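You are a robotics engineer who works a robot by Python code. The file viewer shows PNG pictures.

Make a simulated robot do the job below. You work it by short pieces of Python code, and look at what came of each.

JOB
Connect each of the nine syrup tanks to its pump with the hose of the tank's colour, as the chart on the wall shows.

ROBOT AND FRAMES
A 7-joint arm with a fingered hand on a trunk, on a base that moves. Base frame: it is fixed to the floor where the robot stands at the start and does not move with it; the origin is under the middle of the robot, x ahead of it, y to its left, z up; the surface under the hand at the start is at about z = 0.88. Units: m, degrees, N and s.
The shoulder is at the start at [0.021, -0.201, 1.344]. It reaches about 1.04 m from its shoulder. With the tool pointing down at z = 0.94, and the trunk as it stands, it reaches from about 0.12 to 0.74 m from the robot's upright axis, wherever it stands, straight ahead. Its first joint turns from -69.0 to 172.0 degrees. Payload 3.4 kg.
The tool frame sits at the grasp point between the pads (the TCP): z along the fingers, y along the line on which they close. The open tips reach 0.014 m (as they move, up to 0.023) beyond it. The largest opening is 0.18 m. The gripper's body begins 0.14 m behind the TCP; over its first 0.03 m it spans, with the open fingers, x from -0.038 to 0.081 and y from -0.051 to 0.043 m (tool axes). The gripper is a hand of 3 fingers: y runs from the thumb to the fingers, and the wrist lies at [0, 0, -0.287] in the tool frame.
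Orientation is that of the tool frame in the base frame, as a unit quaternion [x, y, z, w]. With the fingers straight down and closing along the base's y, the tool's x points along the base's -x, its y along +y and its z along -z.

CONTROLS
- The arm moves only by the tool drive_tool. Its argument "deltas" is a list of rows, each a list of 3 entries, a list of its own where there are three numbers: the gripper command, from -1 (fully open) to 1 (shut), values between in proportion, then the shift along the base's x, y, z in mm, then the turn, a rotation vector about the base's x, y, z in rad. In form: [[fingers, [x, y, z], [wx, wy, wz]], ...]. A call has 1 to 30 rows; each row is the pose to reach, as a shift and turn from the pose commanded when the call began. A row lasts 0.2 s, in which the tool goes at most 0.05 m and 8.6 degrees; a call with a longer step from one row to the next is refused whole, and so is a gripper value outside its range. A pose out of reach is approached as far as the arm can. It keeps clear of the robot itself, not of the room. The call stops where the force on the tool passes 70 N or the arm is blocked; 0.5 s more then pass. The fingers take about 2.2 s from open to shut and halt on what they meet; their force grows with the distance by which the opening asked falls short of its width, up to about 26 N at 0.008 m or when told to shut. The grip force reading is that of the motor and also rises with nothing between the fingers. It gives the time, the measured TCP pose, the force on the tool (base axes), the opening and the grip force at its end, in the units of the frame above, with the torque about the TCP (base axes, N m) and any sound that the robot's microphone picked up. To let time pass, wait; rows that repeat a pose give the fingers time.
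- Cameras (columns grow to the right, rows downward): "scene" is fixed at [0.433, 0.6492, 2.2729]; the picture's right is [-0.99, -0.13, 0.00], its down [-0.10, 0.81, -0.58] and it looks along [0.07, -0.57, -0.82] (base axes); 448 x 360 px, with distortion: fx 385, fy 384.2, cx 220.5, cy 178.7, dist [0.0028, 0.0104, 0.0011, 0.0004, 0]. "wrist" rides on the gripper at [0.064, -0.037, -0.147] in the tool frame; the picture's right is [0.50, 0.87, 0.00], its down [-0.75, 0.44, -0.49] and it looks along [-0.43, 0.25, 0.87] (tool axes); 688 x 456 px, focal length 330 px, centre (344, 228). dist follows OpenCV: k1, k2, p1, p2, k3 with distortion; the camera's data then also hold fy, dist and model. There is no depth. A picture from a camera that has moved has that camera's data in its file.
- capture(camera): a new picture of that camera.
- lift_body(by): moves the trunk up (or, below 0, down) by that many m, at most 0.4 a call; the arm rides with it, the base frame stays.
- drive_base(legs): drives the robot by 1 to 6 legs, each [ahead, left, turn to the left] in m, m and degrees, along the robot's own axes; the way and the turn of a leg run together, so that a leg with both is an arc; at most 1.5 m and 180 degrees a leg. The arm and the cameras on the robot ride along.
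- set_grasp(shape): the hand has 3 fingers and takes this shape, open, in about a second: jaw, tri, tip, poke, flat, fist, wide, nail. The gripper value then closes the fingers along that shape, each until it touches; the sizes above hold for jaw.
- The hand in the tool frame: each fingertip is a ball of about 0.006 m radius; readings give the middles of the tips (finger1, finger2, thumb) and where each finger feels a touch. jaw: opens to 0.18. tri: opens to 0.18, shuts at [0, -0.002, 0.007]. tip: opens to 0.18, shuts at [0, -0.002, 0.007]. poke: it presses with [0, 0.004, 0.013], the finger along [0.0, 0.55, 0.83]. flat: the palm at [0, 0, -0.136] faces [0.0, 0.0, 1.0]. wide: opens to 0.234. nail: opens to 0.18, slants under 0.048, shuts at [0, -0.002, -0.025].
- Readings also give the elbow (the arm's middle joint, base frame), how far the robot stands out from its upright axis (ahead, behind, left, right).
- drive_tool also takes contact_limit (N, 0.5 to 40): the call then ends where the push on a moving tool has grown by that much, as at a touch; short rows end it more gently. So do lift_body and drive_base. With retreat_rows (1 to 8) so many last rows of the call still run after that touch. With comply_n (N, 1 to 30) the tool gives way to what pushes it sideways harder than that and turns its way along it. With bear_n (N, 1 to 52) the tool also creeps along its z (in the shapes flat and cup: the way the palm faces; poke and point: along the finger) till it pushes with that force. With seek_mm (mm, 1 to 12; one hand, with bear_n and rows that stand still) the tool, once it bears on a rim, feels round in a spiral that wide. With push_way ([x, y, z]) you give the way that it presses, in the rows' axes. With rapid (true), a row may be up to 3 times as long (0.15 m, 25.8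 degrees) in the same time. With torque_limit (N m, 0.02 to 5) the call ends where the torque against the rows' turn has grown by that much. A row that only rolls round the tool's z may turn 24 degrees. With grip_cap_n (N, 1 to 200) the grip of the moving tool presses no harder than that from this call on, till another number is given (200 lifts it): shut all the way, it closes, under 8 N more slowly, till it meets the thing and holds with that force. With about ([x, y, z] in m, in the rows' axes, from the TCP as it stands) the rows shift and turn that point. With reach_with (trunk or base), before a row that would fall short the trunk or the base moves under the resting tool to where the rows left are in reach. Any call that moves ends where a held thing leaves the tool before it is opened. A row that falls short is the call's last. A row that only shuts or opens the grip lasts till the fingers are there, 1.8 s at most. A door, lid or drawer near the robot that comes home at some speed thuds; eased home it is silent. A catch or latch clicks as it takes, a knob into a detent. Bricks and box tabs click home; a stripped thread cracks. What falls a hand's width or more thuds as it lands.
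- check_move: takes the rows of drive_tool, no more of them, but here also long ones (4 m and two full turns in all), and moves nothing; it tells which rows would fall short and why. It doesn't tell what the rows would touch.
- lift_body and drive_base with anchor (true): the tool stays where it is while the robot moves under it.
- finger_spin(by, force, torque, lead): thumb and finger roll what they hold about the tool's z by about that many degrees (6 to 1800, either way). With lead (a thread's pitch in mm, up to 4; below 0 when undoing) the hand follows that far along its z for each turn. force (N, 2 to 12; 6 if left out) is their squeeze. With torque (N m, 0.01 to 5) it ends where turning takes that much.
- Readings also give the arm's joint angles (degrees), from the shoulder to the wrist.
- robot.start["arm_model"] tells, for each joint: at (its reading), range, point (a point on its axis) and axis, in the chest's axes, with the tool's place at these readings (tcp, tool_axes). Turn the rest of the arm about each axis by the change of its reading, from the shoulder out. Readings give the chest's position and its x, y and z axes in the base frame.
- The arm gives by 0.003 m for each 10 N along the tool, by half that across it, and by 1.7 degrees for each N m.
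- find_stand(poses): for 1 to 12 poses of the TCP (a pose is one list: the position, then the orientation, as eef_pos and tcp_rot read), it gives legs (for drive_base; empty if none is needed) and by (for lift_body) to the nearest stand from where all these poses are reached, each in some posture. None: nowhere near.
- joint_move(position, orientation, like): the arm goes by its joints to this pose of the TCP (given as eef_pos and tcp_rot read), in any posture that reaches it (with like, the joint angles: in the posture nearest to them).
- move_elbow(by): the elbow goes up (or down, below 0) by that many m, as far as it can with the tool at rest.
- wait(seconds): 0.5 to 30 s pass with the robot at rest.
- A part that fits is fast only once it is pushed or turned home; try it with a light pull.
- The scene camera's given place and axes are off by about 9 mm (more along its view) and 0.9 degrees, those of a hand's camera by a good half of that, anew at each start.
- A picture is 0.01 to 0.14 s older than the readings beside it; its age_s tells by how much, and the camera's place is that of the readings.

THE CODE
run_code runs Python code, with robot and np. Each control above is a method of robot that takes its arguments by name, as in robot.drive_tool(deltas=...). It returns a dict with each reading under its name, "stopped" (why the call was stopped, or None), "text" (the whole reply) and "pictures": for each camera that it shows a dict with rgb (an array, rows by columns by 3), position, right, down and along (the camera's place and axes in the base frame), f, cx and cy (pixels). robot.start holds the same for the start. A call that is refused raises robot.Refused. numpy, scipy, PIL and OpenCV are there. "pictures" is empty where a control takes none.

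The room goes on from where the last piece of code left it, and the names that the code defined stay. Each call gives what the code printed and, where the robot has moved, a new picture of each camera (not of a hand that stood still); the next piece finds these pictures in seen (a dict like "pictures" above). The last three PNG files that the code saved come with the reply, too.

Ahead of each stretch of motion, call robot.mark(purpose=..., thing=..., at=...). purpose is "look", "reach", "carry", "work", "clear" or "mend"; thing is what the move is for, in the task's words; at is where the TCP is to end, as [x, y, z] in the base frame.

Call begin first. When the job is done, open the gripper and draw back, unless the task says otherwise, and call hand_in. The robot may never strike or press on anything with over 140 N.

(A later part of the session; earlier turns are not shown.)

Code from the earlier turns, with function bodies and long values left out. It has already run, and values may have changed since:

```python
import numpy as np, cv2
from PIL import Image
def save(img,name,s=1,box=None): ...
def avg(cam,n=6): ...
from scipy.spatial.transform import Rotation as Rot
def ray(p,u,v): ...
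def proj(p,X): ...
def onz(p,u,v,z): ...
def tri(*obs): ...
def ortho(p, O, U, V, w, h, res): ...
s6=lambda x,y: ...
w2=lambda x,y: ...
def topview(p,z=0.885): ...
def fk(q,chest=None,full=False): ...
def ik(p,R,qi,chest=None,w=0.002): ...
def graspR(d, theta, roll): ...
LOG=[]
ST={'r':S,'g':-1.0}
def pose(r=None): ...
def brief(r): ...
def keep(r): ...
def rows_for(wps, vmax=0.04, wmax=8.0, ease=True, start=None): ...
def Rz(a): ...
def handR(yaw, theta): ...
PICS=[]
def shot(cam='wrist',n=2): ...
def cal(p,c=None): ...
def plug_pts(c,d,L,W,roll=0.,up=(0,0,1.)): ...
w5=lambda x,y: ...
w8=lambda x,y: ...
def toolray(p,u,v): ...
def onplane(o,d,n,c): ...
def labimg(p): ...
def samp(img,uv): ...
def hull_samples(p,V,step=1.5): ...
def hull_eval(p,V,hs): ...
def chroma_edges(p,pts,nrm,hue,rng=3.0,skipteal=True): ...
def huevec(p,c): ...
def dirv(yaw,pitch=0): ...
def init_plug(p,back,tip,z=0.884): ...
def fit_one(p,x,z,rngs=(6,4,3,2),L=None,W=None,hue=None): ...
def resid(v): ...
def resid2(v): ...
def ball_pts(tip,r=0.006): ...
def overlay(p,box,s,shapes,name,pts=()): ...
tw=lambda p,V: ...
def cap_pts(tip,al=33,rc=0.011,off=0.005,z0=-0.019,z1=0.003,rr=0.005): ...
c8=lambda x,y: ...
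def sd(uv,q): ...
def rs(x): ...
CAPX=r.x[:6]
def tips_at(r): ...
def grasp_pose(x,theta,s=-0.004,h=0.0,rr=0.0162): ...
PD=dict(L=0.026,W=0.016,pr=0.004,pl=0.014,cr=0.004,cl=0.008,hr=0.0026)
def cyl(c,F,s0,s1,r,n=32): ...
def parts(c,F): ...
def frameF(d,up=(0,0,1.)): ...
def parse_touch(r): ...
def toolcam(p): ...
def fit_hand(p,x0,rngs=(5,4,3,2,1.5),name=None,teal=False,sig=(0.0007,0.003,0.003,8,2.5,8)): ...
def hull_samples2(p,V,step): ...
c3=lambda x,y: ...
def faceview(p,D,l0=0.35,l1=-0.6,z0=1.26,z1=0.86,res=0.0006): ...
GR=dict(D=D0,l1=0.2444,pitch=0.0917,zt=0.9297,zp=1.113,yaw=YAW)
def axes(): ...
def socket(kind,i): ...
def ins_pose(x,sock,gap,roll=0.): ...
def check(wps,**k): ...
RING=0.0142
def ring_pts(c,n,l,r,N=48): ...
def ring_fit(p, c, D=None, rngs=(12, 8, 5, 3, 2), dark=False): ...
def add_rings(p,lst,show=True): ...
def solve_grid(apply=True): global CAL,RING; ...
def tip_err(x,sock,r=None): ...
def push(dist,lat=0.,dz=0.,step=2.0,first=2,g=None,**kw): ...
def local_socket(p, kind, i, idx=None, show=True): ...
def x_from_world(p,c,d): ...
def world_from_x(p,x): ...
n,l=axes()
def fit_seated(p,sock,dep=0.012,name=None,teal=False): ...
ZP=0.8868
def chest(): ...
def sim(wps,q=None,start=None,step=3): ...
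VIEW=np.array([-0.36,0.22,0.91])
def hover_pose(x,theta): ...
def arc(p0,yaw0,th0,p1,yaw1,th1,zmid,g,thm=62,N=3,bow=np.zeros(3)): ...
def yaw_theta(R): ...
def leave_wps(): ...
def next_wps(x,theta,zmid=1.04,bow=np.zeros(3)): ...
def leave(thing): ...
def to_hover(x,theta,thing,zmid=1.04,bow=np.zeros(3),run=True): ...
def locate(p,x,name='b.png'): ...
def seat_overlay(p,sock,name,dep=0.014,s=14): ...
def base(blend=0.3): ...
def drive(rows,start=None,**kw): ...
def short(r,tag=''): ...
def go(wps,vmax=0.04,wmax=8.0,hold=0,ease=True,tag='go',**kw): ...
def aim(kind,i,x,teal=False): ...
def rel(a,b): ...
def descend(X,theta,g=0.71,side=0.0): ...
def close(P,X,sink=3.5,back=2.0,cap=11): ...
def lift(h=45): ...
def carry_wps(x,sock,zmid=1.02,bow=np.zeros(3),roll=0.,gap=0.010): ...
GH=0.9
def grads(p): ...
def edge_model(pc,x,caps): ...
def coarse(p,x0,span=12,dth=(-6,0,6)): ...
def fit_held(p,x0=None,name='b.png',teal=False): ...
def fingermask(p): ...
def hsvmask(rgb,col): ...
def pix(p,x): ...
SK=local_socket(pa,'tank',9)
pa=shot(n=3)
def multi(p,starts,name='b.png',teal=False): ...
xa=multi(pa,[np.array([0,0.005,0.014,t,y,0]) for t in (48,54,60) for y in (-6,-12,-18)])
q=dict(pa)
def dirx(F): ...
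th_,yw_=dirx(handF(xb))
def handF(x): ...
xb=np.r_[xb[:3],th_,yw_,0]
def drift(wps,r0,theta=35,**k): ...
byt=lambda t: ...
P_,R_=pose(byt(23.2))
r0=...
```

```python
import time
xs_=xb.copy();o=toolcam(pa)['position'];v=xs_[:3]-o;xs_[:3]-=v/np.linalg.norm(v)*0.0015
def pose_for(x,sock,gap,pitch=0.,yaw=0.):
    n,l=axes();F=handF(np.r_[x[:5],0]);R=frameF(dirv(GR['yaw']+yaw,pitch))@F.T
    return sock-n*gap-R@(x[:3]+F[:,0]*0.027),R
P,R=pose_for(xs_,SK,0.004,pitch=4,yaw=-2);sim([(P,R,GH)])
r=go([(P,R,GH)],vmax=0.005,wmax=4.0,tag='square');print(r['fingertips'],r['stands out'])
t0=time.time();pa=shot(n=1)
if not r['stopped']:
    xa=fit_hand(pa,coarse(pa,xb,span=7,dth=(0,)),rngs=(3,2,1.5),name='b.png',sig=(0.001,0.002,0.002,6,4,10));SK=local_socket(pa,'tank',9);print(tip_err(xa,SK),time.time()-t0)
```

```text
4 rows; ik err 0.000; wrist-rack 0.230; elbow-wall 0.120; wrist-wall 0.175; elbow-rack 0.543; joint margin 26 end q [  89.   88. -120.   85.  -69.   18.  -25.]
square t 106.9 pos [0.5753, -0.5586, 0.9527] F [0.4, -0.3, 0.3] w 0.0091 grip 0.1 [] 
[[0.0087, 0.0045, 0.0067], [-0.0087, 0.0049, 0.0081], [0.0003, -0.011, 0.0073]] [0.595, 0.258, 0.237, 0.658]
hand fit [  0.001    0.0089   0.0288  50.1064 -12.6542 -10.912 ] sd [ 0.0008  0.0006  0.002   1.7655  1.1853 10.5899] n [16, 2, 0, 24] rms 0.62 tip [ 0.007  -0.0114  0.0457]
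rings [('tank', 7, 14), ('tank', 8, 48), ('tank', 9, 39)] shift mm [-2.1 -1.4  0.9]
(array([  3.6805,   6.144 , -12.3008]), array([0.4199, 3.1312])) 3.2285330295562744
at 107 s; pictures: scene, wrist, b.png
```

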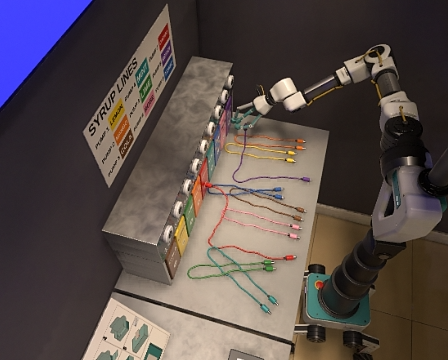

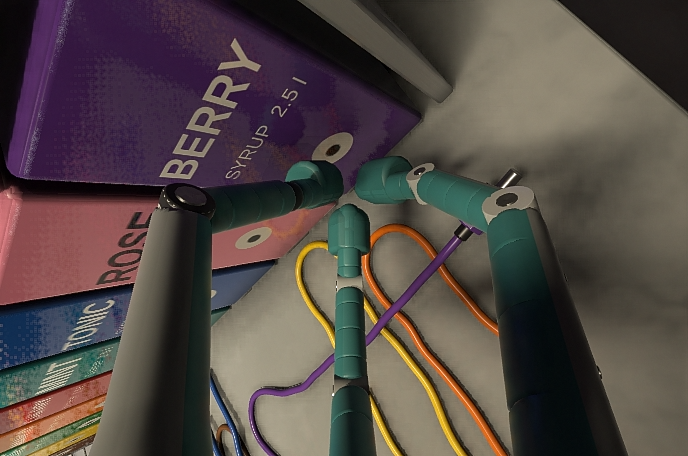

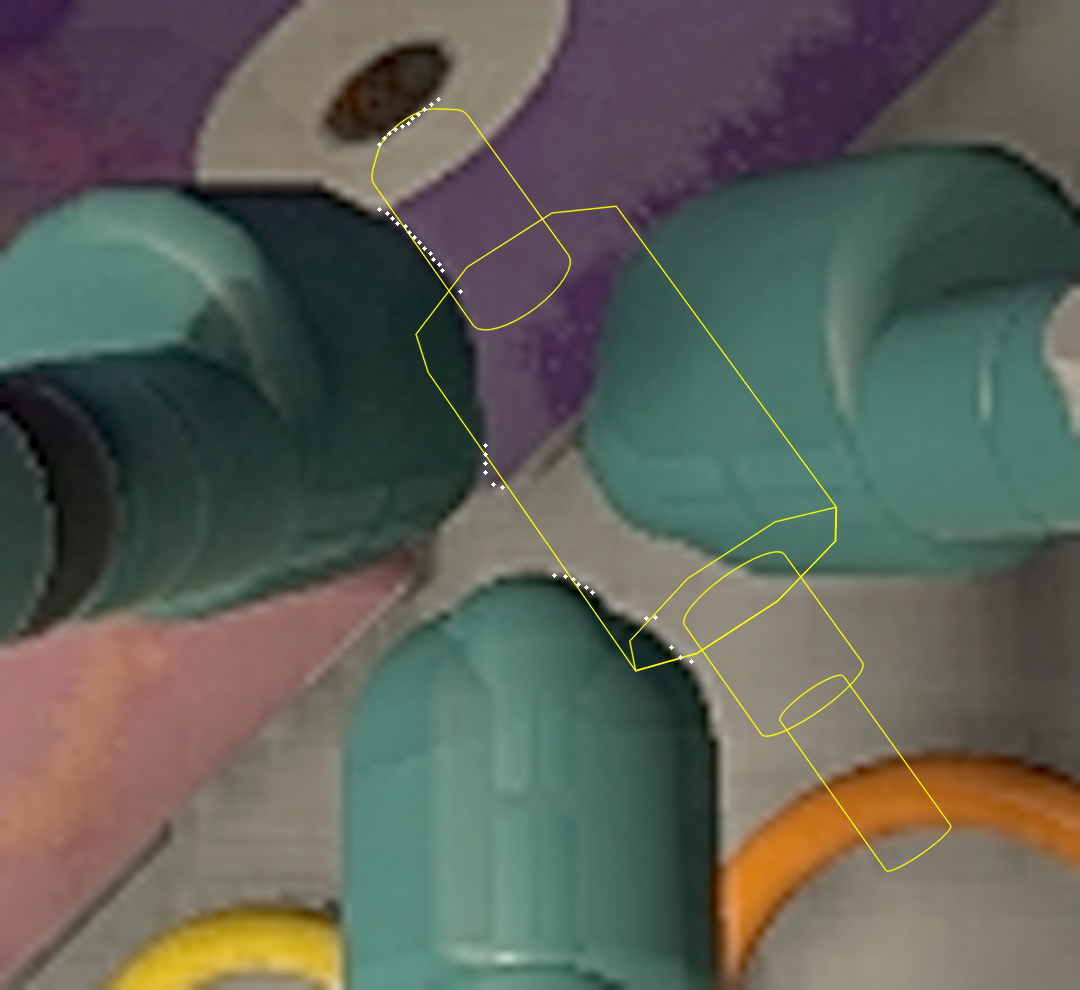

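```python
p=shot(n=2);x0=init_plug(p,(459,238),(517,171),ZP)[0];print(x0,np.r_[x0[:2],0]@n,np.r_[x0[:2],0]@l)
q=dict(p);q['rgb']=(255*(p['rgb']/255.)**0.7).astype(np.uint8)
overlay(q,(430,150,550,270),8,list(parts(np.r_[x0[:2],ZP],frameF(dirv(x0[2]))).values()),'a.png')
print(ST['r']['joint angles'])
H,R=hover_pose(x0,35);p_,Rm=pose();y0,t0=yaw_theta(Rm);print(y0,t0)
w=[(p_-n*0.04+[0,0,0.02],handR(345,38),0.7),((p_+H)/2-n*0.03+[0,0,0.04],handR(300,45),0.7),(H,R,0.7)];qq=sim(w,step=1);check(w)
_,_,pts,axs=fk(qq,chest(),True);print(pts[5],axs[5],pts[3])
```

```text
[  0.5348  -0.5915 276.1571] 0.6082958046016925 -0.5155547839870575
[81.3, 90.2, -113.3, 106.2, 49.4, -19.8, -142.0]
4.357133212631798 47.11311012055046
13 rows; ik err 0.000; wrist-rack 0.154; elbow-wall 0.112; wrist-wall 0.189; elbow-rack 0.378; joint margin 16 end q [  79.   58. -119.  104.   37.  -99.  -34.]
13 every row is in reach
fingertips at the last pose, as now bent (base frame): [[0.506, -0.565, 0.926], [0.524, -0.563, 0.926], [0.516, -0.573, 0.939]]
[ 0.4897 -0.3255  1.0978] [ 0.8567 -0.232   0.4607] [ 0.2383 -0.5178  1.2823]
at 107 s; pictures: scene, wrist, a.png
```

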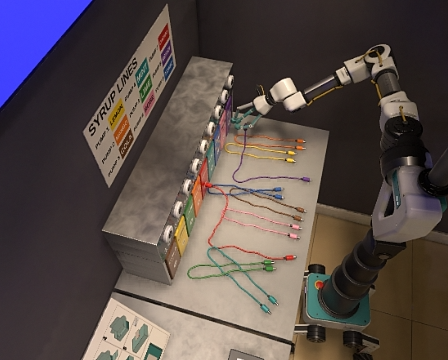

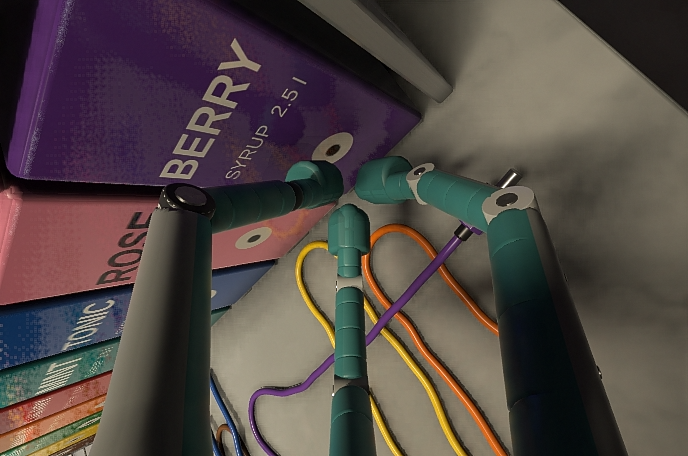

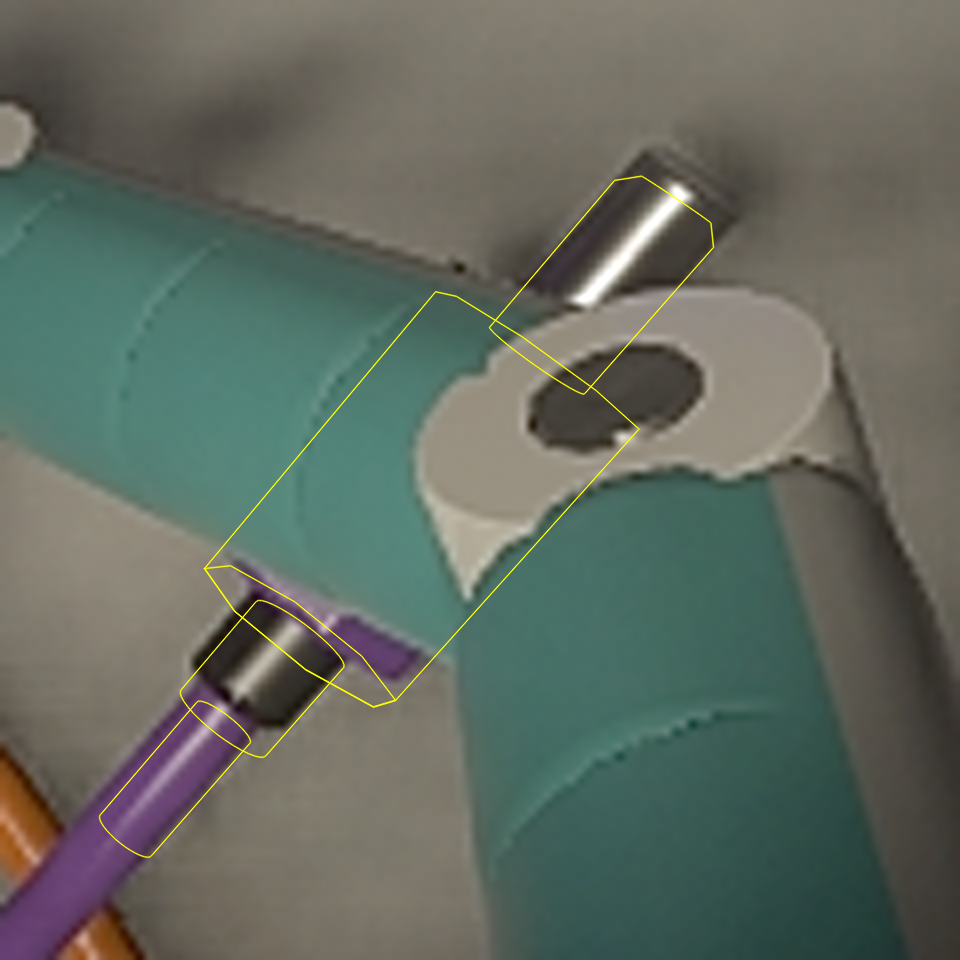

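```python
import inspect, time
print(ST['r']['text'])
ps=shot('scene',2);pw=shot('wrist',2)
save(ps['rgb'],'a.png',2.5);save(pw['rgb'],'b.png',1.6)
```

```text
time: 106.9
eef_pos: [0.5753, -0.5586, 0.9527]
tcp_rot: [0.691, -0.624, 0.252, -0.265]
ft_force: [0.4, -0.3, 0.3]
moment: [0.03, -0.04, 0.0]
gripper_width: 0.0091
grip_force: 0.1
shape: jaw
fingertips: [[0.0087, 0.0045, 0.0067], [-0.0087, 0.0049, 0.0081], [0.0003, -0.011, 0.0073]]
joint angles: [81.3, 90.2, -113.3, 106.2, 49.4, -19.8, -142.0]
elbow: [0.0476, -0.5846, 1.3264]
joints allow a turn about the tool's z of: [320.0, -30.0]
trunk travel left (down, up): [-0.449, 0.093]
robot x, y, heading: [-0.0003, -0.0017, 0.1]
stands out: [0.595, 0.258, 0.237, 0.658]
chest position: [0.0039, -0.0086, 1.3434]
chest axes: [[1.0, 0.0001, -0.0062], [0.0, 1.0, 0.0065], [0.0062, -0.0065, 1.0]]
at 107 s; pictures: a.png, b.png
```

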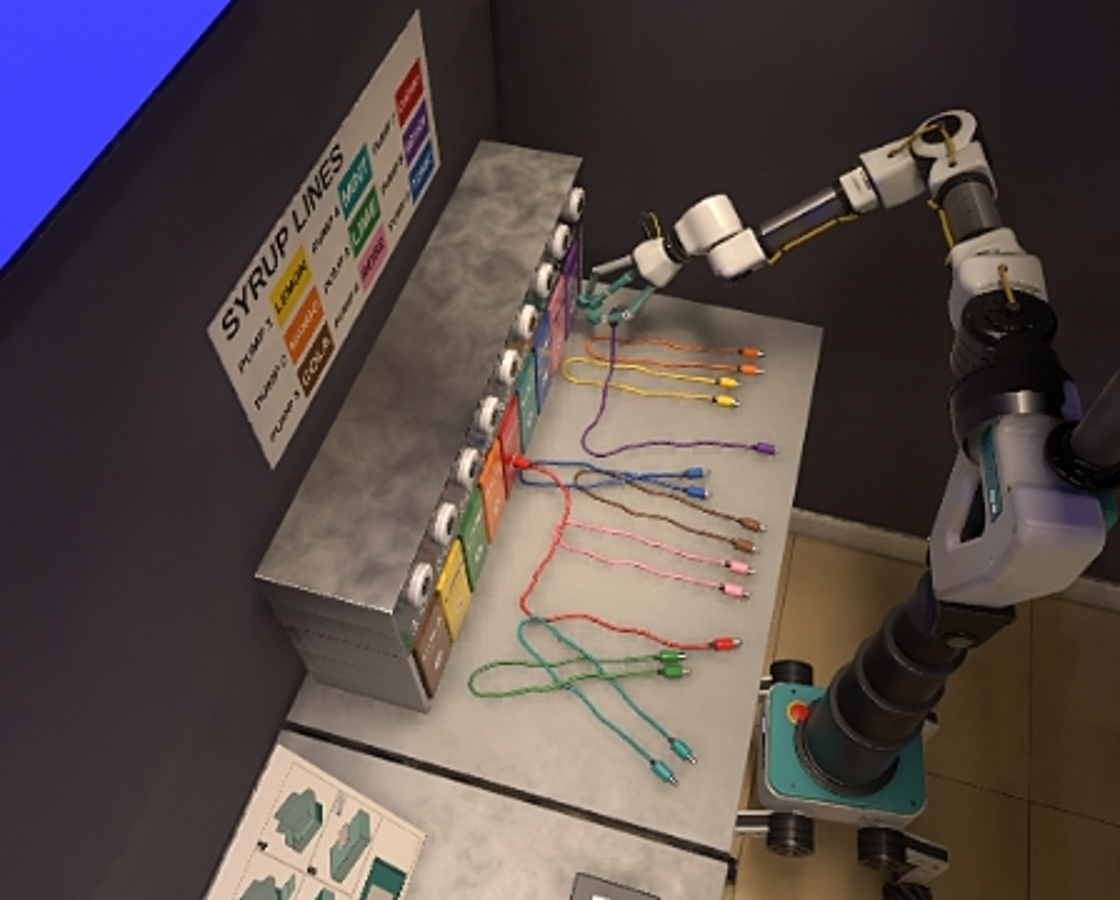

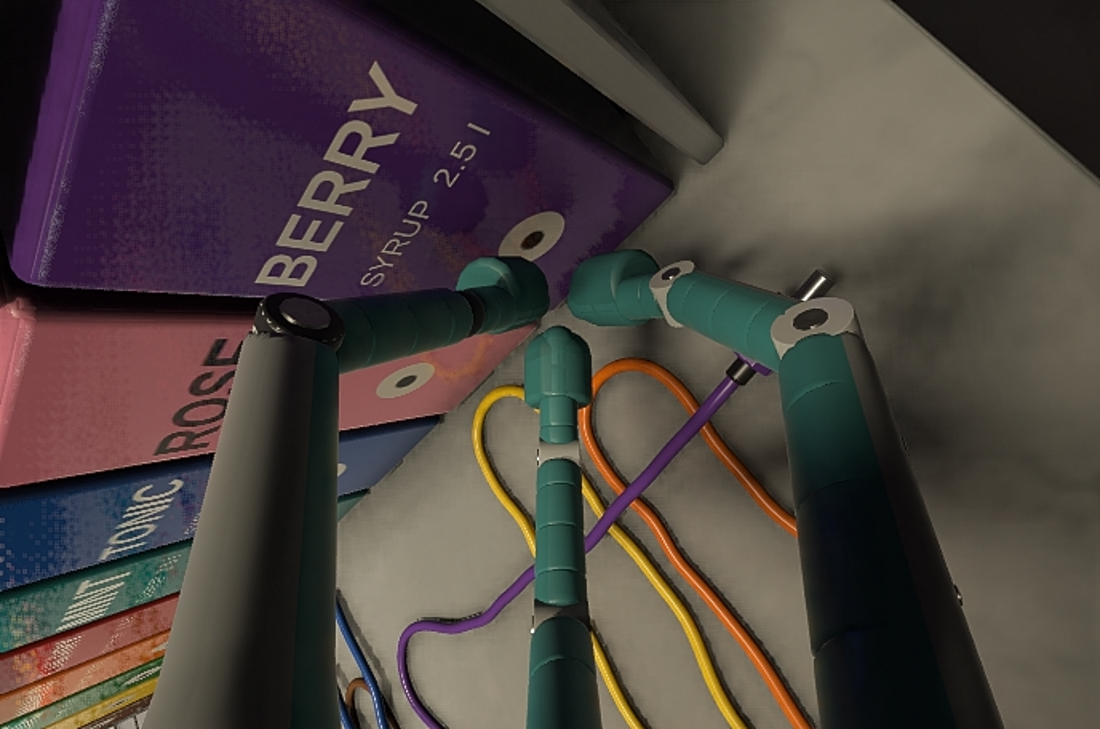

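```python
for i,r in enumerate(LOG):
    if 'fingertips' not in r: continue
    t=np.array(r['fingertips'])*1000;p,R=pose(r);y,th=yaw_theta(R)
    print(i,r['time'],(p*1000).round(0),'y%.0f th%.0f'%(y,th),'F',r['ft_force'],'w%.1f'%(r['gripper_width']*1000),'gf',r['grip_force'],t.round(1).tolist(),'S' if r['stopped'] else '', 'SNAP' if 'snap' in r['text'] else '')
```

```text
0 1.8 [ 389.  -42. 1191.] y238 th85 F [-0.4, 0.5, -0.4] w72.7 gf 0.0 [[35.9, 20.8, 7.3], [-35.5, 20.3, 7.3], [-1.3, -42.7, 7.0]]  
1 4.4 [ 345.   -1. 1029.] y211 th72 F [0.1, -0.5, 0.6] w35.4 gf 0.1 [[20.5, 11.9, 7.1], [-20.6, 12.4, 7.2], [0.1, -24.1, 7.2]]  
2 5.7 [322.   8. 936.] y201 th55 F [0.7, -0.3, 0.6] w35.4 gf 0.1 [[20.5, 11.9, 7.1], [-20.6, 12.4, 7.2], [0.1, -24.1, 7.2]]  
3 6.7 [316.   3. 916.] y202 th45 F [1.0, 0.1, 0.0] w27.4 gf 0.1 [[19.2, 10.4, 7.7], [-17.7, 9.8, 7.0], [0.6, -21.5, 8.3]]  
4 8.8 [318.   6. 899.] y202 th45 F [-0.2, -0.1, 2.6] w26.7 gf 0.0 [[19.2, 10.4, 7.7], [-17.7, 9.8, 7.0], [0.6, -21.5, 8.3]] S 
5 9.8 [317.   2. 899.] y202 th44 F [0.8, -0.4, 3.5] w20.3 gf 22.1 [[10.6, 3.6, 6.6], [-11.7, 3.7, 5.6], [0.0, -6.0, 2.2]]  
6 11.3 [317.   2. 962.] y202 th45 F [-0.4, 0.4, -0.2] w19.4 gf 19.7 [[10.6, 3.6, 6.6], [-11.7, 3.7, 5.6], [-0.5, -6.6, 3.3]]  
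7 23.2 [ 586. -200.  950.] y353 th36 F [0.9, -0.6, -0.3] w17.5 gf 13.2 [[12.6, 4.8, 6.1], [-11.9, 4.6, 6.0], [0.4, -6.3, 4.1]]  
8 25.1 [ 618. -205.  953.] y355 th39 F [0.7, 1.1, -0.5] w17.5 gf 13.1 [[12.6, 4.8, 6.1], [-11.9, 4.6, 6.0], [0.4, -6.3, 4.1]]  
9 28.7 [ 632. -207.  951.] y355 th38 F [0.5, -2.0, -0.5] w17.9 gf 15.0 [[12.7, 5.6, 5.8], [-10.8, 6.4, 6.3], [0.3, -4.8, 3.1]] S 
10 31.7 [ 644. -208.  953.] y355 th38 F [-1.9, -1.3, 4.7] w9.5 gf 4.1 [[8.4, -1.0, 6.7], [-8.9, -1.3, 4.7], [-0.1, -0.6, 3.3]]  
11 33.1 [ 634. -210.  944.] y353 th38 F [-1.9, 0.3, 0.8] w29.2 gf 0.0 [[17.1, 10.2, 7.1], [-16.7, 10.6, 7.4], [0.2, -22.0, 6.9]]  
12 34.5 [ 635. -208.  946.] y353 th38 F [1.3, -1.2, 2.7] w18.4 gf 25.9 [[10.4, 2.9, 6.9], [-14.0, 7.2, 6.9], [-0.1, -12.4, 4.7]]  
13 37.1 [ 638. -208.  949.] y353 th38 F [-13.3, -1.7, 7.4] w18.6 gf 26.0 [[10.0, 8.8, 7.1], [-13.3, 10.2, 6.2], [-0.3, -8.3, 3.2]]  
14 38.5 [ 639. -208.  950.] y353 th39 F [-10.2, 0.0, 1.8] w17.1 gf 26.2 [[9.5, 9.2, 6.2], [-13.3, 12.2, 7.1], [0.8, -5.4, 4.0]]  
15 40.9 [ 645. -211.  952.] y352 th39 F [-14.8, -0.4, -1.8] w14.5 gf 25.4 [[10.3, 12.0, 6.0], [-11.6, 14.6, 7.0], [0.0, -3.8, 5.2]]  SNAP
16 42.5 [ 640. -210.  947.] y352 th37 F [6.8, -2.2, 6.8] w17.7 gf 26.4 [[9.2, 6.2, 5.7], [-12.9, 7.8, 6.1], [-0.1, -10.8, 5.3]]  
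17 44.2 [ 586. -202.  978.] y353 th38 F [0.3, 0.1, 0.1] w27.8 gf 0.2 [[17.1, 9.7, 7.9], [-18.3, 9.5, 7.6], [0.4, -20.5, 7.1]]  
18 49.3 [ 276. -362.  939.] y184 th45 F [0.2, -0.5, -0.2] w28.5 gf 0.1 [[17.1, 9.7, 7.9], [-18.3, 9.5, 7.6], [-0.3, -20.9, 6.6]]  
19 50.7 [ 257. -379.  903.] y186 th45 F [0.5, 0.0, 0.2] w28.0 gf 0.0 [[18.6, 9.7, 6.9], [-16.4, 10.4, 6.9], [0.1, -19.6, 6.6]]  
20 52.1 [ 257. -378.  899.] y186 th45 F [0.2, -0.5, 2.2] w26.5 gf 0.1 [[16.6, 9.4, 6.8], [-16.7, 8.8, 7.6], [0.1, -19.6, 6.6]] S 
21 53.1 [ 257. -379.  898.] y186 th45 F [-1.2, -0.3, 5.7] w21.7 gf 26.2 [[11.8, 2.7, 5.7], [-11.5, 3.1, 5.1], [0.1, -8.1, 2.2]]  
22 54.7 [ 256. -378.  895.] y186 th45 F [-2.1, -0.1, 7.1] w24.0 gf 3.9 [[12.0, 3.0, 5.1], [-12.6, 3.1, 5.0], [-0.2, -11.5, 2.9]]  
23 55.9 [ 258. -379.  894.] y186 th45 F [-0.2, 0.3, 6.0] w21.4 gf 12.8 [[12.2, 1.6, 5.7], [-12.0, 1.5, 6.5], [0.0, -11.9, 4.0]]  
24 57.3 [ 258. -380.  952.] y187 th45 F [0.4, -0.7, -0.4] w20.2 gf 23.3 [[12.0, 1.1, 6.4], [-11.0, 1.9, 5.8], [0.0, -7.8, 2.4]]  
25 59.3 [ 258. -379.  954.] y187 th45 F [0.0, -0.2, 0.1] w0.0 gf 17.0 [[1.8, -10.2, 4.7], [-6.5, -2.0, 7.5], [0.2, 7.3, 2.0]] S 
26 60.9 [ 259. -326.  936.] y210 th41 F [-0.1, -0.8, 0.0] w28.4 gf 0.1 [[18.1, 10.2, 6.5], [-17.2, 9.0, 7.1], [-0.3, -19.8, 7.1]]  
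27 62.8 [ 247. -359.  904.] y179 th41 F [0.8, -0.6, -0.8] w26.2 gf 0.0 [[16.2, 9.0, 7.5], [-17.2, 9.0, 7.1], [-0.3, -19.8, 7.1]]  
28 64.4 [ 248. -360.  900.] y178 th41 F [0.0, -1.3, 3.3] w25.2 gf 0.0 [[17.2, 9.0, 8.1], [-17.2, 9.0, 7.1], [-0.3, -19.8, 7.1]] S 
29 66.0 [ 251. -355.  895.] y178 th41 F [0.6, 0.5, 3.1] w17.8 gf 10.8 [[11.8, 3.7, 6.1], [-12.0, 5.0, 6.3], [0.1, -10.0, 4.1]]  
30 67.4 [ 249. -355.  941.] y178 th41 F [0.0, -0.3, 0.7] w16.6 gf 7.2 [[12.1, 4.3, 6.5], [-13.8, 5.6, 7.4], [0.1, -10.0, 4.1]]  
31 73.7 [ 437. -490. 1010.] y297 th52 F [0.7, 0.3, 0.2] w13.7 gf 0.0 [[11.8, 5.8, 6.5], [-11.7, 7.3, 6.1], [-0.1, -13.0, 6.8]] S 
32 75.9 [ 398. -487.  933.] y241 th33 F [0.1, -0.2, -0.1] w25.2 gf 0.1 [[16.8, 9.9, 7.4], [-16.9, 9.9, 7.4], [-0.2, -20.2, 7.1]]  
33 77.2 [ 396. -523.  904.] y240 th33 F [0.2, -0.4, 0.1] w24.5 gf 0.1 [[16.8, 9.9, 7.4], [-16.9, 9.9, 7.4], [-0.6, -18.5, 7.1]]  
34 78.6 [ 397. -521.  900.] y240 th33 F [0.1, 1.4, 2.7] w24.4 gf 0.0 [[16.6, 7.8, 6.7], [-16.9, 9.9, 7.4], [-0.6, -18.5, 7.1]] S 
35 80.2 [ 398. -522.  897.] y240 th33 F [-0.6, 0.4, 1.0] w19.3 gf 12.8 [[12.7, 3.1, 5.5], [-12.0, 6.4, 5.2], [0.3, -9.1, 4.0]]  
36 81.5 [ 397. -520.  918.] y240 th33 F [-0.4, 0.8, -0.5] w18.6 gf 13.0 [[11.9, 4.3, 5.4], [-12.0, 6.4, 5.2], [-0.2, -7.6, 4.1]]  
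37 83.7 [ 459. -538.  980.] y296 th55 F [0.0, -0.2, -0.9] w17.7 gf 13.1 [[12.0, 3.5, 5.2], [-12.3, 5.6, 6.3], [0.6, -6.0, 4.2]]  
38 86.5 [ 447. -525.  934.] y260 th36 F [0.8, -1.0, -0.1] w25.9 gf 0.0 [[17.7, 10.2, 8.2], [-16.7, 10.5, 6.9], [0.0, -21.0, 7.2]]  
39 88.0 [ 457. -555.  907.] y261 th36 F [0.5, -0.6, -0.1] w26.0 gf 0.0 [[17.7, 10.2, 8.2], [-16.7, 10.5, 6.9], [0.0, -21.0, 7.2]]  
40 89.7 [ 456. -553.  902.] y261 th36 F [0.1, -0.9, 2.1] w26.2 gf 0.0 [[16.7, 7.7, 7.3], [-16.7, 10.5, 6.9], [0.0, -21.0, 7.2]] S 
41 91.3 [ 458. -554.  900.] y261 th36 F [0.4, 0.3, 1.0] w17.1 gf 4.7 [[12.0, 5.5, 5.3], [-12.6, 6.7, 7.1], [0.6, -11.6, 5.5]]  
42 92.6 [ 456. -552.  910.] y261 th36 F [0.2, 0.5, 0.1] w17.0 gf 4.8 [[13.2, 5.5, 6.8], [-12.6, 6.7, 7.1], [0.6, -11.6, 5.5]]  
43 95.6 [ 456. -552.  909.] y261 th36 F [0.5, -0.1, -0.5] w17.0 gf 5.0 [[13.2, 5.5, 6.8], [-12.6, 6.7, 7.1], [0.6, -11.6, 5.5]]  
44 97.5 [ 491. -553.  955.] y307 th44 F [-0.5, 0.4, -0.1] w16.6 gf 5.5 [[12.7, 4.7, 5.5], [-12.6, 6.7, 7.1], [0.0, -9.7, 5.3]]  
45 100.4 [ 566. -562.  945.] y354 th32 F [0.3, -0.5, 0.3] w15.9 gf 5.0 [[12.0, 4.9, 6.9], [-13.4, 5.4, 6.8], [-0.3, -8.5, 5.5]]  
46 104.4 [ 566. -562.  945.] y353 th32 F [-0.8, -1.0, 0.1] w13.4 gf 5.0 [[10.7, 3.9, 6.1], [-11.0, 3.5, 5.5], [0.1, -7.7, 5.0]] S 
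47 106.9 [ 575. -559.  953.] y4 th47 F [0.4, -0.3, 0.3] w9.1 gf 0.1 [[8.7, 4.5, 6.7], [-8.7, 4.9, 8.1], [0.3, -11.0, 7.3]]
at 107 s; pictures: none, as the robot has not moved
```

```python
for i,r in enumerate(LOG):
    if 'fingertips' not in r or 'touch:' not in r['text']: continue
    t=parse_touch(r);tp=np.array(r['fingertips'])*1000
    print(i,r['time'],'gf',r['grip_force'],[None if a is None else (np.array(a)*1000).round(1).tolist() for a in t],' d',[None if a is None else (np.array(a)*1000-b).round(1).tolist() for a,b in zip(t,tp)])
print(LOG[7]['text'])
print(LOG[25]['stopped']);print(LOG[31]['stopped']);print(LOG[46]['stopped'])
print(robot.start['text'][:3000])
```

```text
4 8.8 gf 0.0 [[15.8, 12.9, 15.1], [-16.3, 13.0, 15.7], None]  d [[-3.4, 2.5, 7.4], [1.4, 3.2, 8.7], None]
5 9.8 gf 22.1 [[7.8, 4.3, 5.5], [-7.9, 4.1, 5.6], [0.0, -3.8, 6.9]]  d [[-2.8, 0.7, -1.1], [3.8, 0.4, 0.0], [0.0, 2.2, 4.7]]
6 11.3 gf 19.7 [[8.0, 4.2, 5.5], [-8.5, 4.5, 4.9], [0.0, -3.2, 4.8]]  d [[-2.6, 0.6, -1.1], [3.2, 0.8, -0.7], [0.5, 3.4, 1.5]]
7 23.2 gf 13.2 [[7.5, 5.6, 6.8], [-8.9, 4.7, 5.7], [0.0, -1.8, 7.0]]  d [[-5.1, 0.8, 0.7], [3.0, 0.1, -0.3], [-0.4, 4.5, 2.9]]
8 25.1 gf 13.1 [[6.8, 5.3, 6.1], [-7.7, 5.1, 5.4], [-0.1, -1.7, 6.7]]  d [[-5.8, 0.5, 0.0], [4.2, 0.5, -0.6], [-0.5, 4.6, 2.6]]
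9 28.7 gf 15.0 [[8.9, 5.8, 5.9], [-7.2, 6.2, 6.8], [-0.2, -1.4, 6.2]]  d [[-3.8, 0.2, 0.1], [3.6, -0.2, 0.5], [-0.5, 3.4, 3.1]]
10 31.7 gf 4.1 [[6.1, 1.5, 8.8], None, None]  d [[-2.3, 2.5, 2.1], None, None]
11 33.1 gf 0.0 [None, None, [0.4, -24.3, 14.8]]  d [None, None, [0.2, -2.3, 7.9]]
12 34.5 gf 25.9 [[5.3, 4.4, 6.8], [-9.9, 7.4, 6.2], [0.8, -11.0, 8.9]]  d [[-5.1, 1.5, -0.1], [4.1, 0.2, -0.7], [0.9, 1.4, 4.2]]
13 37.1 gf 26.0 [[7.2, 9.0, 6.7], [-9.9, 9.7, 6.4], [1.1, -6.5, 7.5]]  d [[-2.8, 0.2, -0.4], [3.4, -0.5, 0.2], [1.4, 1.8, 4.3]]
14 38.5 gf 26.2 [[7.6, 9.4, 6.4], [-9.8, 11.2, 5.5], [1.3, -4.0, 8.2]]  d [[-1.9, 0.2, 0.2], [3.5, -1.0, -1.6], [0.5, 1.4, 4.2]]
15 40.9 gf 25.4 [[6.7, 11.0, 6.8], [-10.4, 14.2, 5.9], [0.6, -1.5, 6.8]]  d [[-3.6, -1.0, 0.8], [1.2, -0.4, -1.1], [0.6, 2.3, 1.6]]
16 42.5 gf 26.4 [[7.4, 6.7, 6.0], [-10.8, 8.6, 6.3], [-0.2, -9.2, 8.7]]  d [[-1.8, 0.5, 0.3], [2.1, 0.8, 0.2], [-0.1, 1.6, 3.4]]
20 52.1 gf 0.1 [[14.7, 11.8, 14.7], [-15.3, 11.8, 15.4], None]  d [[-1.9, 2.4, 7.9], [1.4, 3.0, 7.8], None]
21 53.1 gf 26.2 [[8.4, 2.6, 4.7], [-8.0, 2.8, 5.4], [-0.3, -8.2, 7.2]]  d [[-3.4, -0.1, -1.0], [3.5, -0.3, 0.3], [-0.4, -0.1, 5.0]]
22 54.7 gf 3.9 [[8.5, 3.3, 6.0], [-7.6, 2.8, 4.7], [-0.3, -9.8, 8.0]]  d [[-3.5, 0.3, 0.9], [5.0, -0.3, -0.3], [-0.1, 1.7, 5.1]]
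23 55.9 gf 12.8 [[8.4, 1.7, 6.0], [-8.8, 2.1, 5.8], [-0.9, -11.0, 8.6]]  d [[-3.8, 0.1, 0.3], [3.2, 0.6, -0.7], [-0.9, 0.9, 4.6]]
24 57.3 gf 23.3 [[8.2, 0.5, 6.2], [-7.5, 1.7, 6.1], [-0.3, -5.9, 5.5]]  d [[-3.8, -0.6, -0.2], [3.5, -0.2, 0.3], [-0.3, 1.9, 3.1]]
28 64.4 gf 0.0 [[33.0, 17.4, -5.1], [-15.5, 12.7, 15.7], None]  d [[15.8, 8.4, -13.2], [1.7, 3.7, 8.6], None]
29 66.0 gf 10.8 [[8.6, 4.4, 5.5], [-8.3, 5.3, 6.3], [0.5, -7.2, 8.4]]  d [[-3.2, 0.7, -0.6], [3.7, 0.3, 0.0], [0.4, 2.8, 4.3]]
30 67.4 gf 7.2 [[7.9, 3.6, 7.3], [-8.1, 4.8, 7.4], [-0.1, -6.2, 7.5]]  d [[-4.2, -0.7, 0.8], [5.7, -0.8, 0.0], [-0.2, 3.8, 3.4]]
35 80.2 gf 12.8 [[8.7, 3.0, 4.3], [-8.2, 4.8, 6.2], [-0.7, -5.5, 5.7]]  d [[-4.0, -0.1, -1.2], [3.8, -1.6, 1.0], [-1.0, 3.6, 1.7]]
36 81.5 gf 13.0 [[8.2, 3.8, 6.4], [-7.8, 6.0, 7.0], [-0.2, -4.9, 6.2]]  d [[-3.7, -0.5, 1.0], [4.2, -0.4, 1.8], [0.0, 2.7, 2.1]]
37 83.7 gf 13.1 [[8.0, 3.3, 5.7], [-8.3, 5.2, 6.4], [-0.6, -3.2, 6.0]]  d [[-4.0, -0.2, 0.5], [4.0, -0.4, 0.1], [-1.2, 2.8, 1.8]]
41 91.3 gf 4.7 [[7.1, 5.0, 7.5], [-9.3, 5.9, 7.6], [-0.1, -6.9, 7.6]]  d [[-4.9, -0.5, 2.2], [3.3, -0.8, 0.5], [-0.7, 4.7, 2.1]]
42 92.6 gf 4.8 [[8.0, 4.8, 7.1], [-8.7, 6.3, 7.6], [-0.3, -7.0, 7.7]]  d [[-5.2, -0.7, 0.3], [3.9, -0.4, 0.5], [-0.9, 4.6, 2.2]]
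43 95.6 gf 5.0 [[7.5, 5.0, 6.7], [-8.2, 5.9, 6.7], [0.7, -7.1, 8.1]]  d [[-5.7, -0.5, -0.1], [4.4, -0.8, -0.4], [0.1, 4.5, 2.6]]
44 97.5 gf 5.5 [[8.1, 5.1, 6.6], [-9.5, 5.7, 6.7], [-0.3, -5.8, 7.8]]  d [[-4.6, 0.4, 1.1], [3.1, -1.0, -0.4], [-0.3, 3.9, 2.5]]
45 100.4 gf 5.0 [[8.2, 3.8, 7.3], [-9.2, 5.6, 6.4], [0.0, -5.1, 9.0]]  d [[-3.8, -1.1, 0.4], [4.2, 0.2, -0.4], [0.3, 3.4, 3.5]]
46 104.4 gf 5.0 [[7.7, 6.4, 12.7], [-8.4, 6.1, 13.4], None]  d [[-3.0, 2.5, 6.6], [2.6, 2.6, 7.9], None]
time: 23.2
eef_pos: [0.5858, -0.2, 0.9505]
tcp_rot: [-0.594, 0.667, -0.337, 0.3]
ft_force: [0.9, -0.6, -0.3]
moment: [-0.01, -0.03, -0.02]
gripper_width: 0.0175
grip_force: 13.2
shape: jaw
fingertips: [[0.0126, 0.0048, 0.0061], [-0.0119, 0.0046, 0.006], [0.0004, -0.0063, 0.0041]]
touch: [[0.0075, 0.0056, 0.0068], [-0.0089, 0.0047, 0.0057], [0.0, -0.0018, 0.007]]
joint angles: [93.7, 44.2, -146.2, 125.3, -1.9, -73.2, -48.8]
elbow: [0.3089, -0.4563, 1.3411]
joints allow a turn about the tool's z of: [340.0, -120.0]
trunk travel left (down, up): [-0.453, 0.09]
robot x, y, heading: [-0.0003, -0.0016, 0.1]
stands out: [0.6, 0.256, 0.237, 0.546]
chest position: [0.0053, -0.0067, 1.3497]
chest axes: [[1.0, -0.0001, -0.0067], [0.0002, 1.0, 0.0044], [0.0067, -0.0044, 1.0]]
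stopped in row 2: the held thing left the tool; the commanded pose is now the measured one
stopped in row 18: the held thing left the tool; the commanded pose is now the measured one
stopped in row 1: the held thing left the tool; the commanded pose is now the measured one
time: 0.0
eef_pos: [0.4373, -0.0756, 1.3573]
tcp_rot: [0.001, 1.0, 0.001, -0.001]
ft_force: [1.6, 0.7, -0.4]
moment: [-0.02, 0.0, -0.02]
gripper_width: 0.1799
grip_force: 0.1
shape: jaw
fingertips: [[0.0831, 0.0482, 0.0065], [-0.0834, 0.0476, 0.0076], [-0.0006, -0.0959, 0.0072]]
joint angles: [111.7, 32.4, -65.8, 109.9, 122.0, -115.1, -1.2]
elbow: [0.3349, -0.3812, 1.4811]
trunk travel left (down, up): [-0.45, 0.092]
robot x, y, heading: [-0.0003, -0.0017, 0.1]
stands out: [0.53, 0.256, 0.237, 0.466]
chest position: [0.0052, -0.0043, 1.3436]
chest axes: [[1.0, 0.0, -0.0074], [0.0, 1.0, 0.0034], [0.0074, -0.0034, 1.0]]
at 107 s; pictures: none, as the robot has not moved
```

```python
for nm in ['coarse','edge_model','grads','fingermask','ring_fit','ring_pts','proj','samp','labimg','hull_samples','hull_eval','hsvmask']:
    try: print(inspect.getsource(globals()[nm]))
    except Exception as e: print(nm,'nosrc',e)
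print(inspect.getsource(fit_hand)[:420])
for i,p in enumerate(PICS):
    if p.get('cam')=='wrist' and 'r' in p and 'touch:' in p['r']['text']: print(i,p['r']['time'],end=' | ')
print(PD,RING,CAPX,VIEW)
import os;print(os.cpu_count())
```

```text
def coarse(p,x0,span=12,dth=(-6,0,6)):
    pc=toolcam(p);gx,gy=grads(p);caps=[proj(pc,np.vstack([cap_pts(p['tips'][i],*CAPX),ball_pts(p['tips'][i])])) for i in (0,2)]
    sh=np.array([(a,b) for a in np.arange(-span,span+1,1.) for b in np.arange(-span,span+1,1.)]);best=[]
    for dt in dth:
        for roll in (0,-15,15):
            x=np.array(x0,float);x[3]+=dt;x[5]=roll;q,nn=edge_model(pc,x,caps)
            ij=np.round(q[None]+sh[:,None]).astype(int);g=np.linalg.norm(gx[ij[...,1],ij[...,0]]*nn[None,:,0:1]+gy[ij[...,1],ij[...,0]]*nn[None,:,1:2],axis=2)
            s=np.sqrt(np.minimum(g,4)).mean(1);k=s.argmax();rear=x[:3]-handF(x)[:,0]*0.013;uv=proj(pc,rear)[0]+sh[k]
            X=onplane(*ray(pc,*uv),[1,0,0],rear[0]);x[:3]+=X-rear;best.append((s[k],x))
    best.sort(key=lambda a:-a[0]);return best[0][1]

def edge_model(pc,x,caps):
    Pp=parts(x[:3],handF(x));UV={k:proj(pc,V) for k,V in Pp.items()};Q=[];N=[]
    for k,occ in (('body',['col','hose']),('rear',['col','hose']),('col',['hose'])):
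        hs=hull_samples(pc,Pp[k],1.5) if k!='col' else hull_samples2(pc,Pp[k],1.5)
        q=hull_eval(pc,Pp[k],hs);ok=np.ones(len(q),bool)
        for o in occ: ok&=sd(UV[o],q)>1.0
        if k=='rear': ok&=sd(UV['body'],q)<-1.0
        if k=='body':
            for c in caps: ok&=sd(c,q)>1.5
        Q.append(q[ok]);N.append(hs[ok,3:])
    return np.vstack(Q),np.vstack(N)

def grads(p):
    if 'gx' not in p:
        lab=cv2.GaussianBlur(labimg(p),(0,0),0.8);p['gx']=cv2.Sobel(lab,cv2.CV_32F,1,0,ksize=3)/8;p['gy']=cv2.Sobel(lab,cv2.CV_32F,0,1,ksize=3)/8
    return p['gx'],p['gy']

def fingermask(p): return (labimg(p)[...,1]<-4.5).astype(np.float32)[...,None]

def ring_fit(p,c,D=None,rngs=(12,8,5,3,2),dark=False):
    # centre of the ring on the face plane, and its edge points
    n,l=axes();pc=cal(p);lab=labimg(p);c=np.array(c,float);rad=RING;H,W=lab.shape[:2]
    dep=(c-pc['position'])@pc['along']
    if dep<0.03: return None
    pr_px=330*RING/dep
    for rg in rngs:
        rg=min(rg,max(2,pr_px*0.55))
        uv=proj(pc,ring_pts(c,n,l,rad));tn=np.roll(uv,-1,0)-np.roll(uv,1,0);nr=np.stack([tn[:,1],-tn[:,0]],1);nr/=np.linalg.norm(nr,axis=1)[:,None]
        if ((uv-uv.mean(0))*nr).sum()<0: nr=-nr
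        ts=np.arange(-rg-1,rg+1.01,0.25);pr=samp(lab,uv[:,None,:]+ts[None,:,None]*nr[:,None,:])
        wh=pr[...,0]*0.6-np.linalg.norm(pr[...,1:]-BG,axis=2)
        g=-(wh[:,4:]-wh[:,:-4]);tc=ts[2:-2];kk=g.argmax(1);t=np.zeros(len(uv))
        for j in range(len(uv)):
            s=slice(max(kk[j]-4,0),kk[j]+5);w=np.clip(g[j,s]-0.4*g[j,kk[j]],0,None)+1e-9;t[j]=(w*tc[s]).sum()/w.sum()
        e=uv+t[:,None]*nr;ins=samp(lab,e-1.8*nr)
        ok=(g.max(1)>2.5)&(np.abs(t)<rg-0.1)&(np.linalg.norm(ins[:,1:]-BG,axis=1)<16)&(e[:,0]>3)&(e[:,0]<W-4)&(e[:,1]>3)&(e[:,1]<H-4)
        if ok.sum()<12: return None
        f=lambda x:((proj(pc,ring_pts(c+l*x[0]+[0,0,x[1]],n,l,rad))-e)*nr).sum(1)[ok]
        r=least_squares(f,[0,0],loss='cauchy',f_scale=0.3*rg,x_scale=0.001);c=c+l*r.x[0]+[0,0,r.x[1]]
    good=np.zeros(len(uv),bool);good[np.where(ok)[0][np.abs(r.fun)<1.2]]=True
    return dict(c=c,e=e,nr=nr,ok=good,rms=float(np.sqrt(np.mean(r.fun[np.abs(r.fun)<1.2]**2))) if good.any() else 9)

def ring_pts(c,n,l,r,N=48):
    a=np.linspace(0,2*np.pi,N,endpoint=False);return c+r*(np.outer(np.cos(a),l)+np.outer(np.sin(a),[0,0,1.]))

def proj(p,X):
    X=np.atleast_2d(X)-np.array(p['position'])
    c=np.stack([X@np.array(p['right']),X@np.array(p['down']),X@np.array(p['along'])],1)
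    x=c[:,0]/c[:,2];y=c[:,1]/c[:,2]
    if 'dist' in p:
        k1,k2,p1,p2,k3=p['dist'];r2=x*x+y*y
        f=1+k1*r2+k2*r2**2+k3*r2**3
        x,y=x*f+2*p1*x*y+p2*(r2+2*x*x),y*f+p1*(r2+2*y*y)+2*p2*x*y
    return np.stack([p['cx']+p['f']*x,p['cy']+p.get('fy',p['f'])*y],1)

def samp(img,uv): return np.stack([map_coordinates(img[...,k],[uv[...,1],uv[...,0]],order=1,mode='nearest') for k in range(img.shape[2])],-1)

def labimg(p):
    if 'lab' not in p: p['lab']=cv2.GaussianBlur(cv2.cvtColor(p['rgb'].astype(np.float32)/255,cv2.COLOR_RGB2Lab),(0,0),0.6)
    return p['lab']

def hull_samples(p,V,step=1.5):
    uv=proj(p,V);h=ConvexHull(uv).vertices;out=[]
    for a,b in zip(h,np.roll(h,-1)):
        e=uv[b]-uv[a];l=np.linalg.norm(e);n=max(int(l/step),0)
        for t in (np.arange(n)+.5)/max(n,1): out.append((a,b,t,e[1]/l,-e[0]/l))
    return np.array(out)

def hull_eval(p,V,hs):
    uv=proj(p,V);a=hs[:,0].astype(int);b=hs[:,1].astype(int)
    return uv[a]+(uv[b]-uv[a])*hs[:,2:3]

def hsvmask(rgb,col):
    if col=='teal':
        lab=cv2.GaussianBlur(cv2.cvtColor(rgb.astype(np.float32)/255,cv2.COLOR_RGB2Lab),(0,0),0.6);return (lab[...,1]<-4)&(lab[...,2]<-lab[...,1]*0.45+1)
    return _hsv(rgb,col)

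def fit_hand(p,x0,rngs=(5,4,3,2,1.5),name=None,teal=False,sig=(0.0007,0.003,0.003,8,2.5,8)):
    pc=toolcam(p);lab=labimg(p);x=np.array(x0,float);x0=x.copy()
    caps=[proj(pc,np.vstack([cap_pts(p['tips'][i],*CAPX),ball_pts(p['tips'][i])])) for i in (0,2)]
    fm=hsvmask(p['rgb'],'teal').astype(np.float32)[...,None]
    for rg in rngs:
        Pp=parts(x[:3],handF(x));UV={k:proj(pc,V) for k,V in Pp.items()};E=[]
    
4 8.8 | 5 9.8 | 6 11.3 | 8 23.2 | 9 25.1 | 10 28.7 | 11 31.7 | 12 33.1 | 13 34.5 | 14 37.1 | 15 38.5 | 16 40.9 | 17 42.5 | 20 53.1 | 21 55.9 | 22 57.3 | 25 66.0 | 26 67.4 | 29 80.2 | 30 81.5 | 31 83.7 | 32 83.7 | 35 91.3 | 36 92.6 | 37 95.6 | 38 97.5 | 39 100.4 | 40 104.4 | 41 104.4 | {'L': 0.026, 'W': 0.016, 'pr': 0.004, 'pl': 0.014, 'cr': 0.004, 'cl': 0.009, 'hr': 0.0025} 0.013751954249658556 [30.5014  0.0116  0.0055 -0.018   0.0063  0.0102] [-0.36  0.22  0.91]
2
at 107 s; pictures: none, as the robot has not moved
```

```python
def sheet(ps,name,box=(295,140,405,250),s=3.6,gam=0.7,cols=4):
    ims=[]
    for p in ps:
        im=cv2.resize(p['rgb'][box[1]:box[3],box[0]:box[2]],None,fx=s,fy=s,interpolation=cv2.INTER_CUBIC);im=(255*(im/255.)**gam).astype(np.uint8)
        cv2.putText(im,'t=%.1f'%p['r']['time'],(4,16),0,0.55,(255,255,0),1);ims.append(im)
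    while len(ims)%cols: ims.append(np.zeros_like(ims[0]))
    Image.fromarray(np.vstack([np.hstack(ims[i:i+cols]) for i in range(0,len(ims),cols)])).save(name)
sheet([PICS[i] for i in (5,6,8,9, 25,26,29,30, 31,35,38,39)],'a.png')
p=PICS[9]
t0=time.time();x1=coarse(p,np.r_[0,0.004,0.010,37,0,0]);t1=time.time();x=fit_hand(p,x1,rngs=(3,2.5,2,1.5),sig=(0.0015,0.003,0.003,8,3,10));t2=time.time();sk=local_socket(p,'tank',5);t3=time.time()
print(t1-t0,t2-t1,t3-t2)
```

```text
hand fit [ 0.0001  0.0054  0.0138 37.823  -1.929  -3.0606] sd [0.0003 0.0002 0.0008 0.4892 0.2743 2.2367] n [66, 41, 68, 16] rms 0.43 tip [ 0.001  -0.0112  0.0351]
rings [('tank', 3, 38), ('tank', 4, 48), ('tank', 5, 31), ('tank', 6, 26)] shift mm [ 0.2 -1.4 -0.4]
0.17236566543579102 0.33850574493408203 0.14842772483825684
at 107 s; pictures: a.png
```

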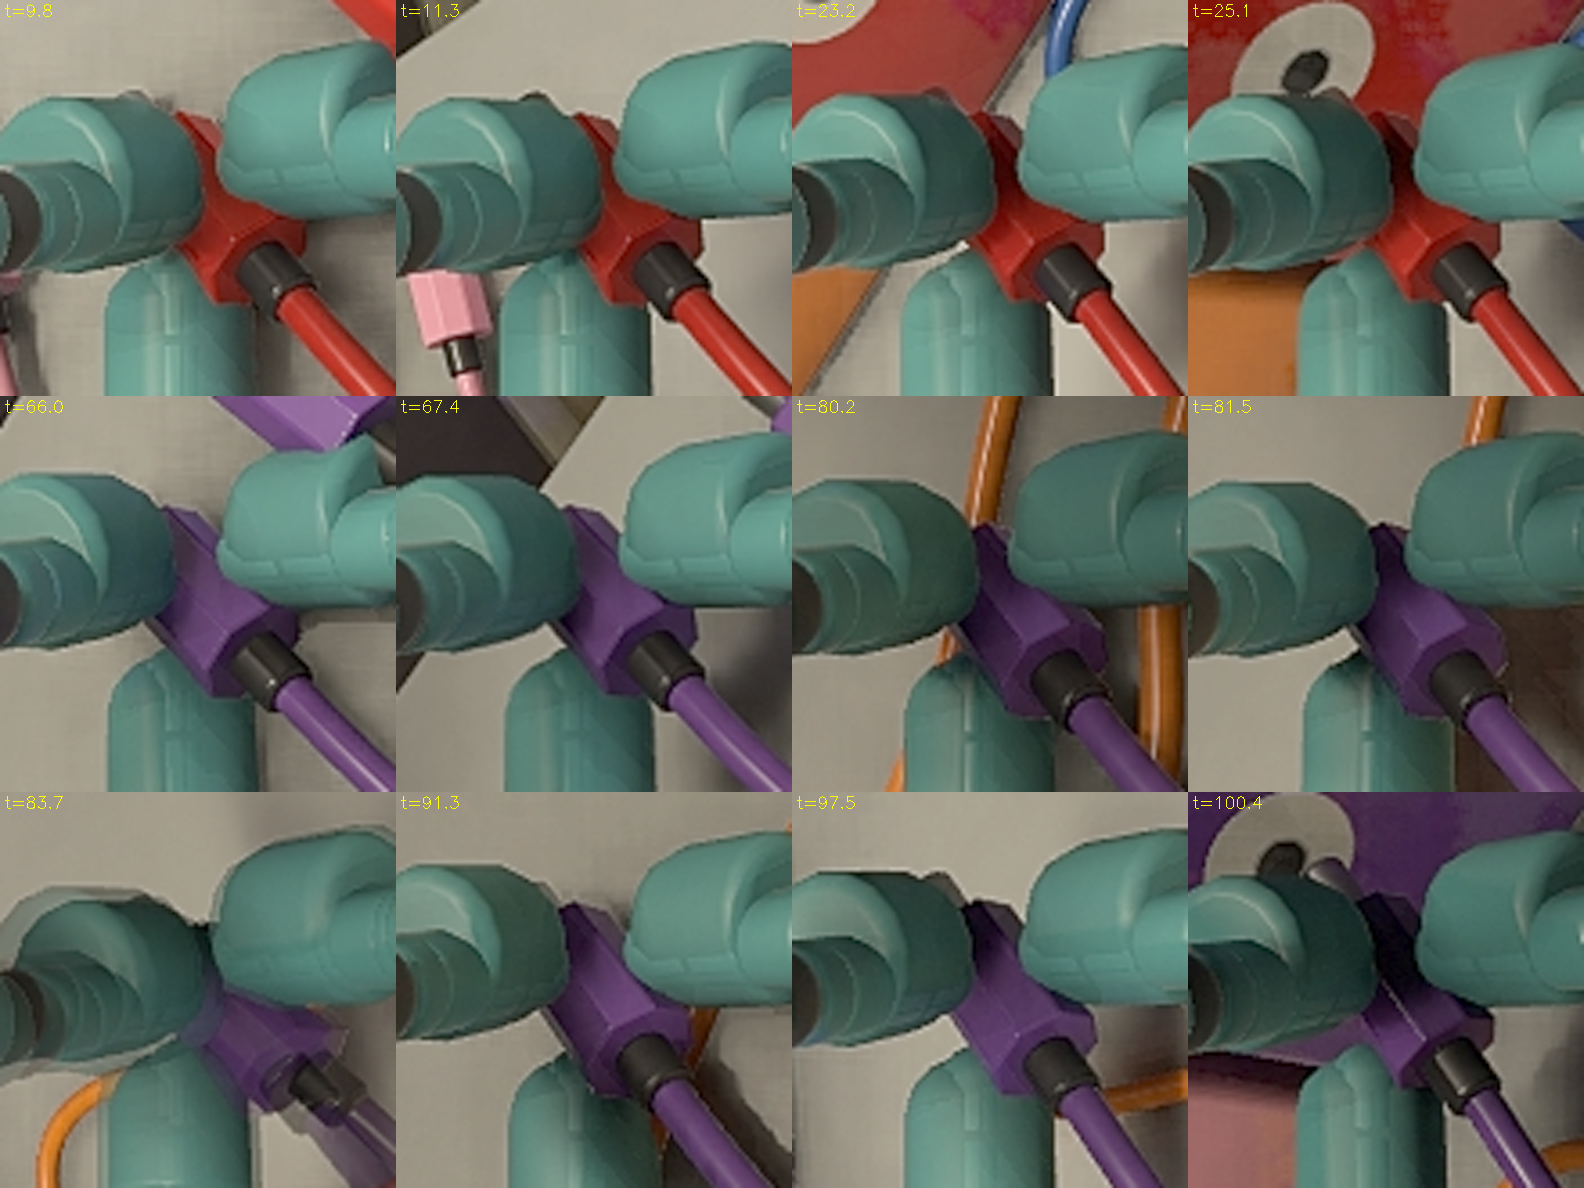

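```python
GH=0.85
x0=np.array([0.5351,-0.5940,276.2])
p,R=pose();H,RH=hover_pose(x0,45);print(p,H)
n,l=axes()
w=[(p+np.array([-0.03,0.0,0.008]),handR(335,47),0.72),((p+H)/2+np.array([-0.012,0,0.008]),handR(305,46),0.7),(H,RH,0.7)]
sim(w);check(w)
```

```text
[ 0.5753 -0.5586  0.9527] [ 0.5162 -0.5697  0.9374]
13 rows; ik err 0.000; wrist-rack 0.144; elbow-wall 0.117; wrist-wall 0.236; elbow-rack 0.408; joint margin 22 end q [  77.   65. -110.  105.   41.  -93.  -43.]
13 every row is in reach
fingertips at the last pose, as now bent (base frame): [[0.507, -0.574, 0.93], [0.525, -0.572, 0.93], [0.517, -0.584, 0.942]]
at 107 s; pictures: scene, wrist
```

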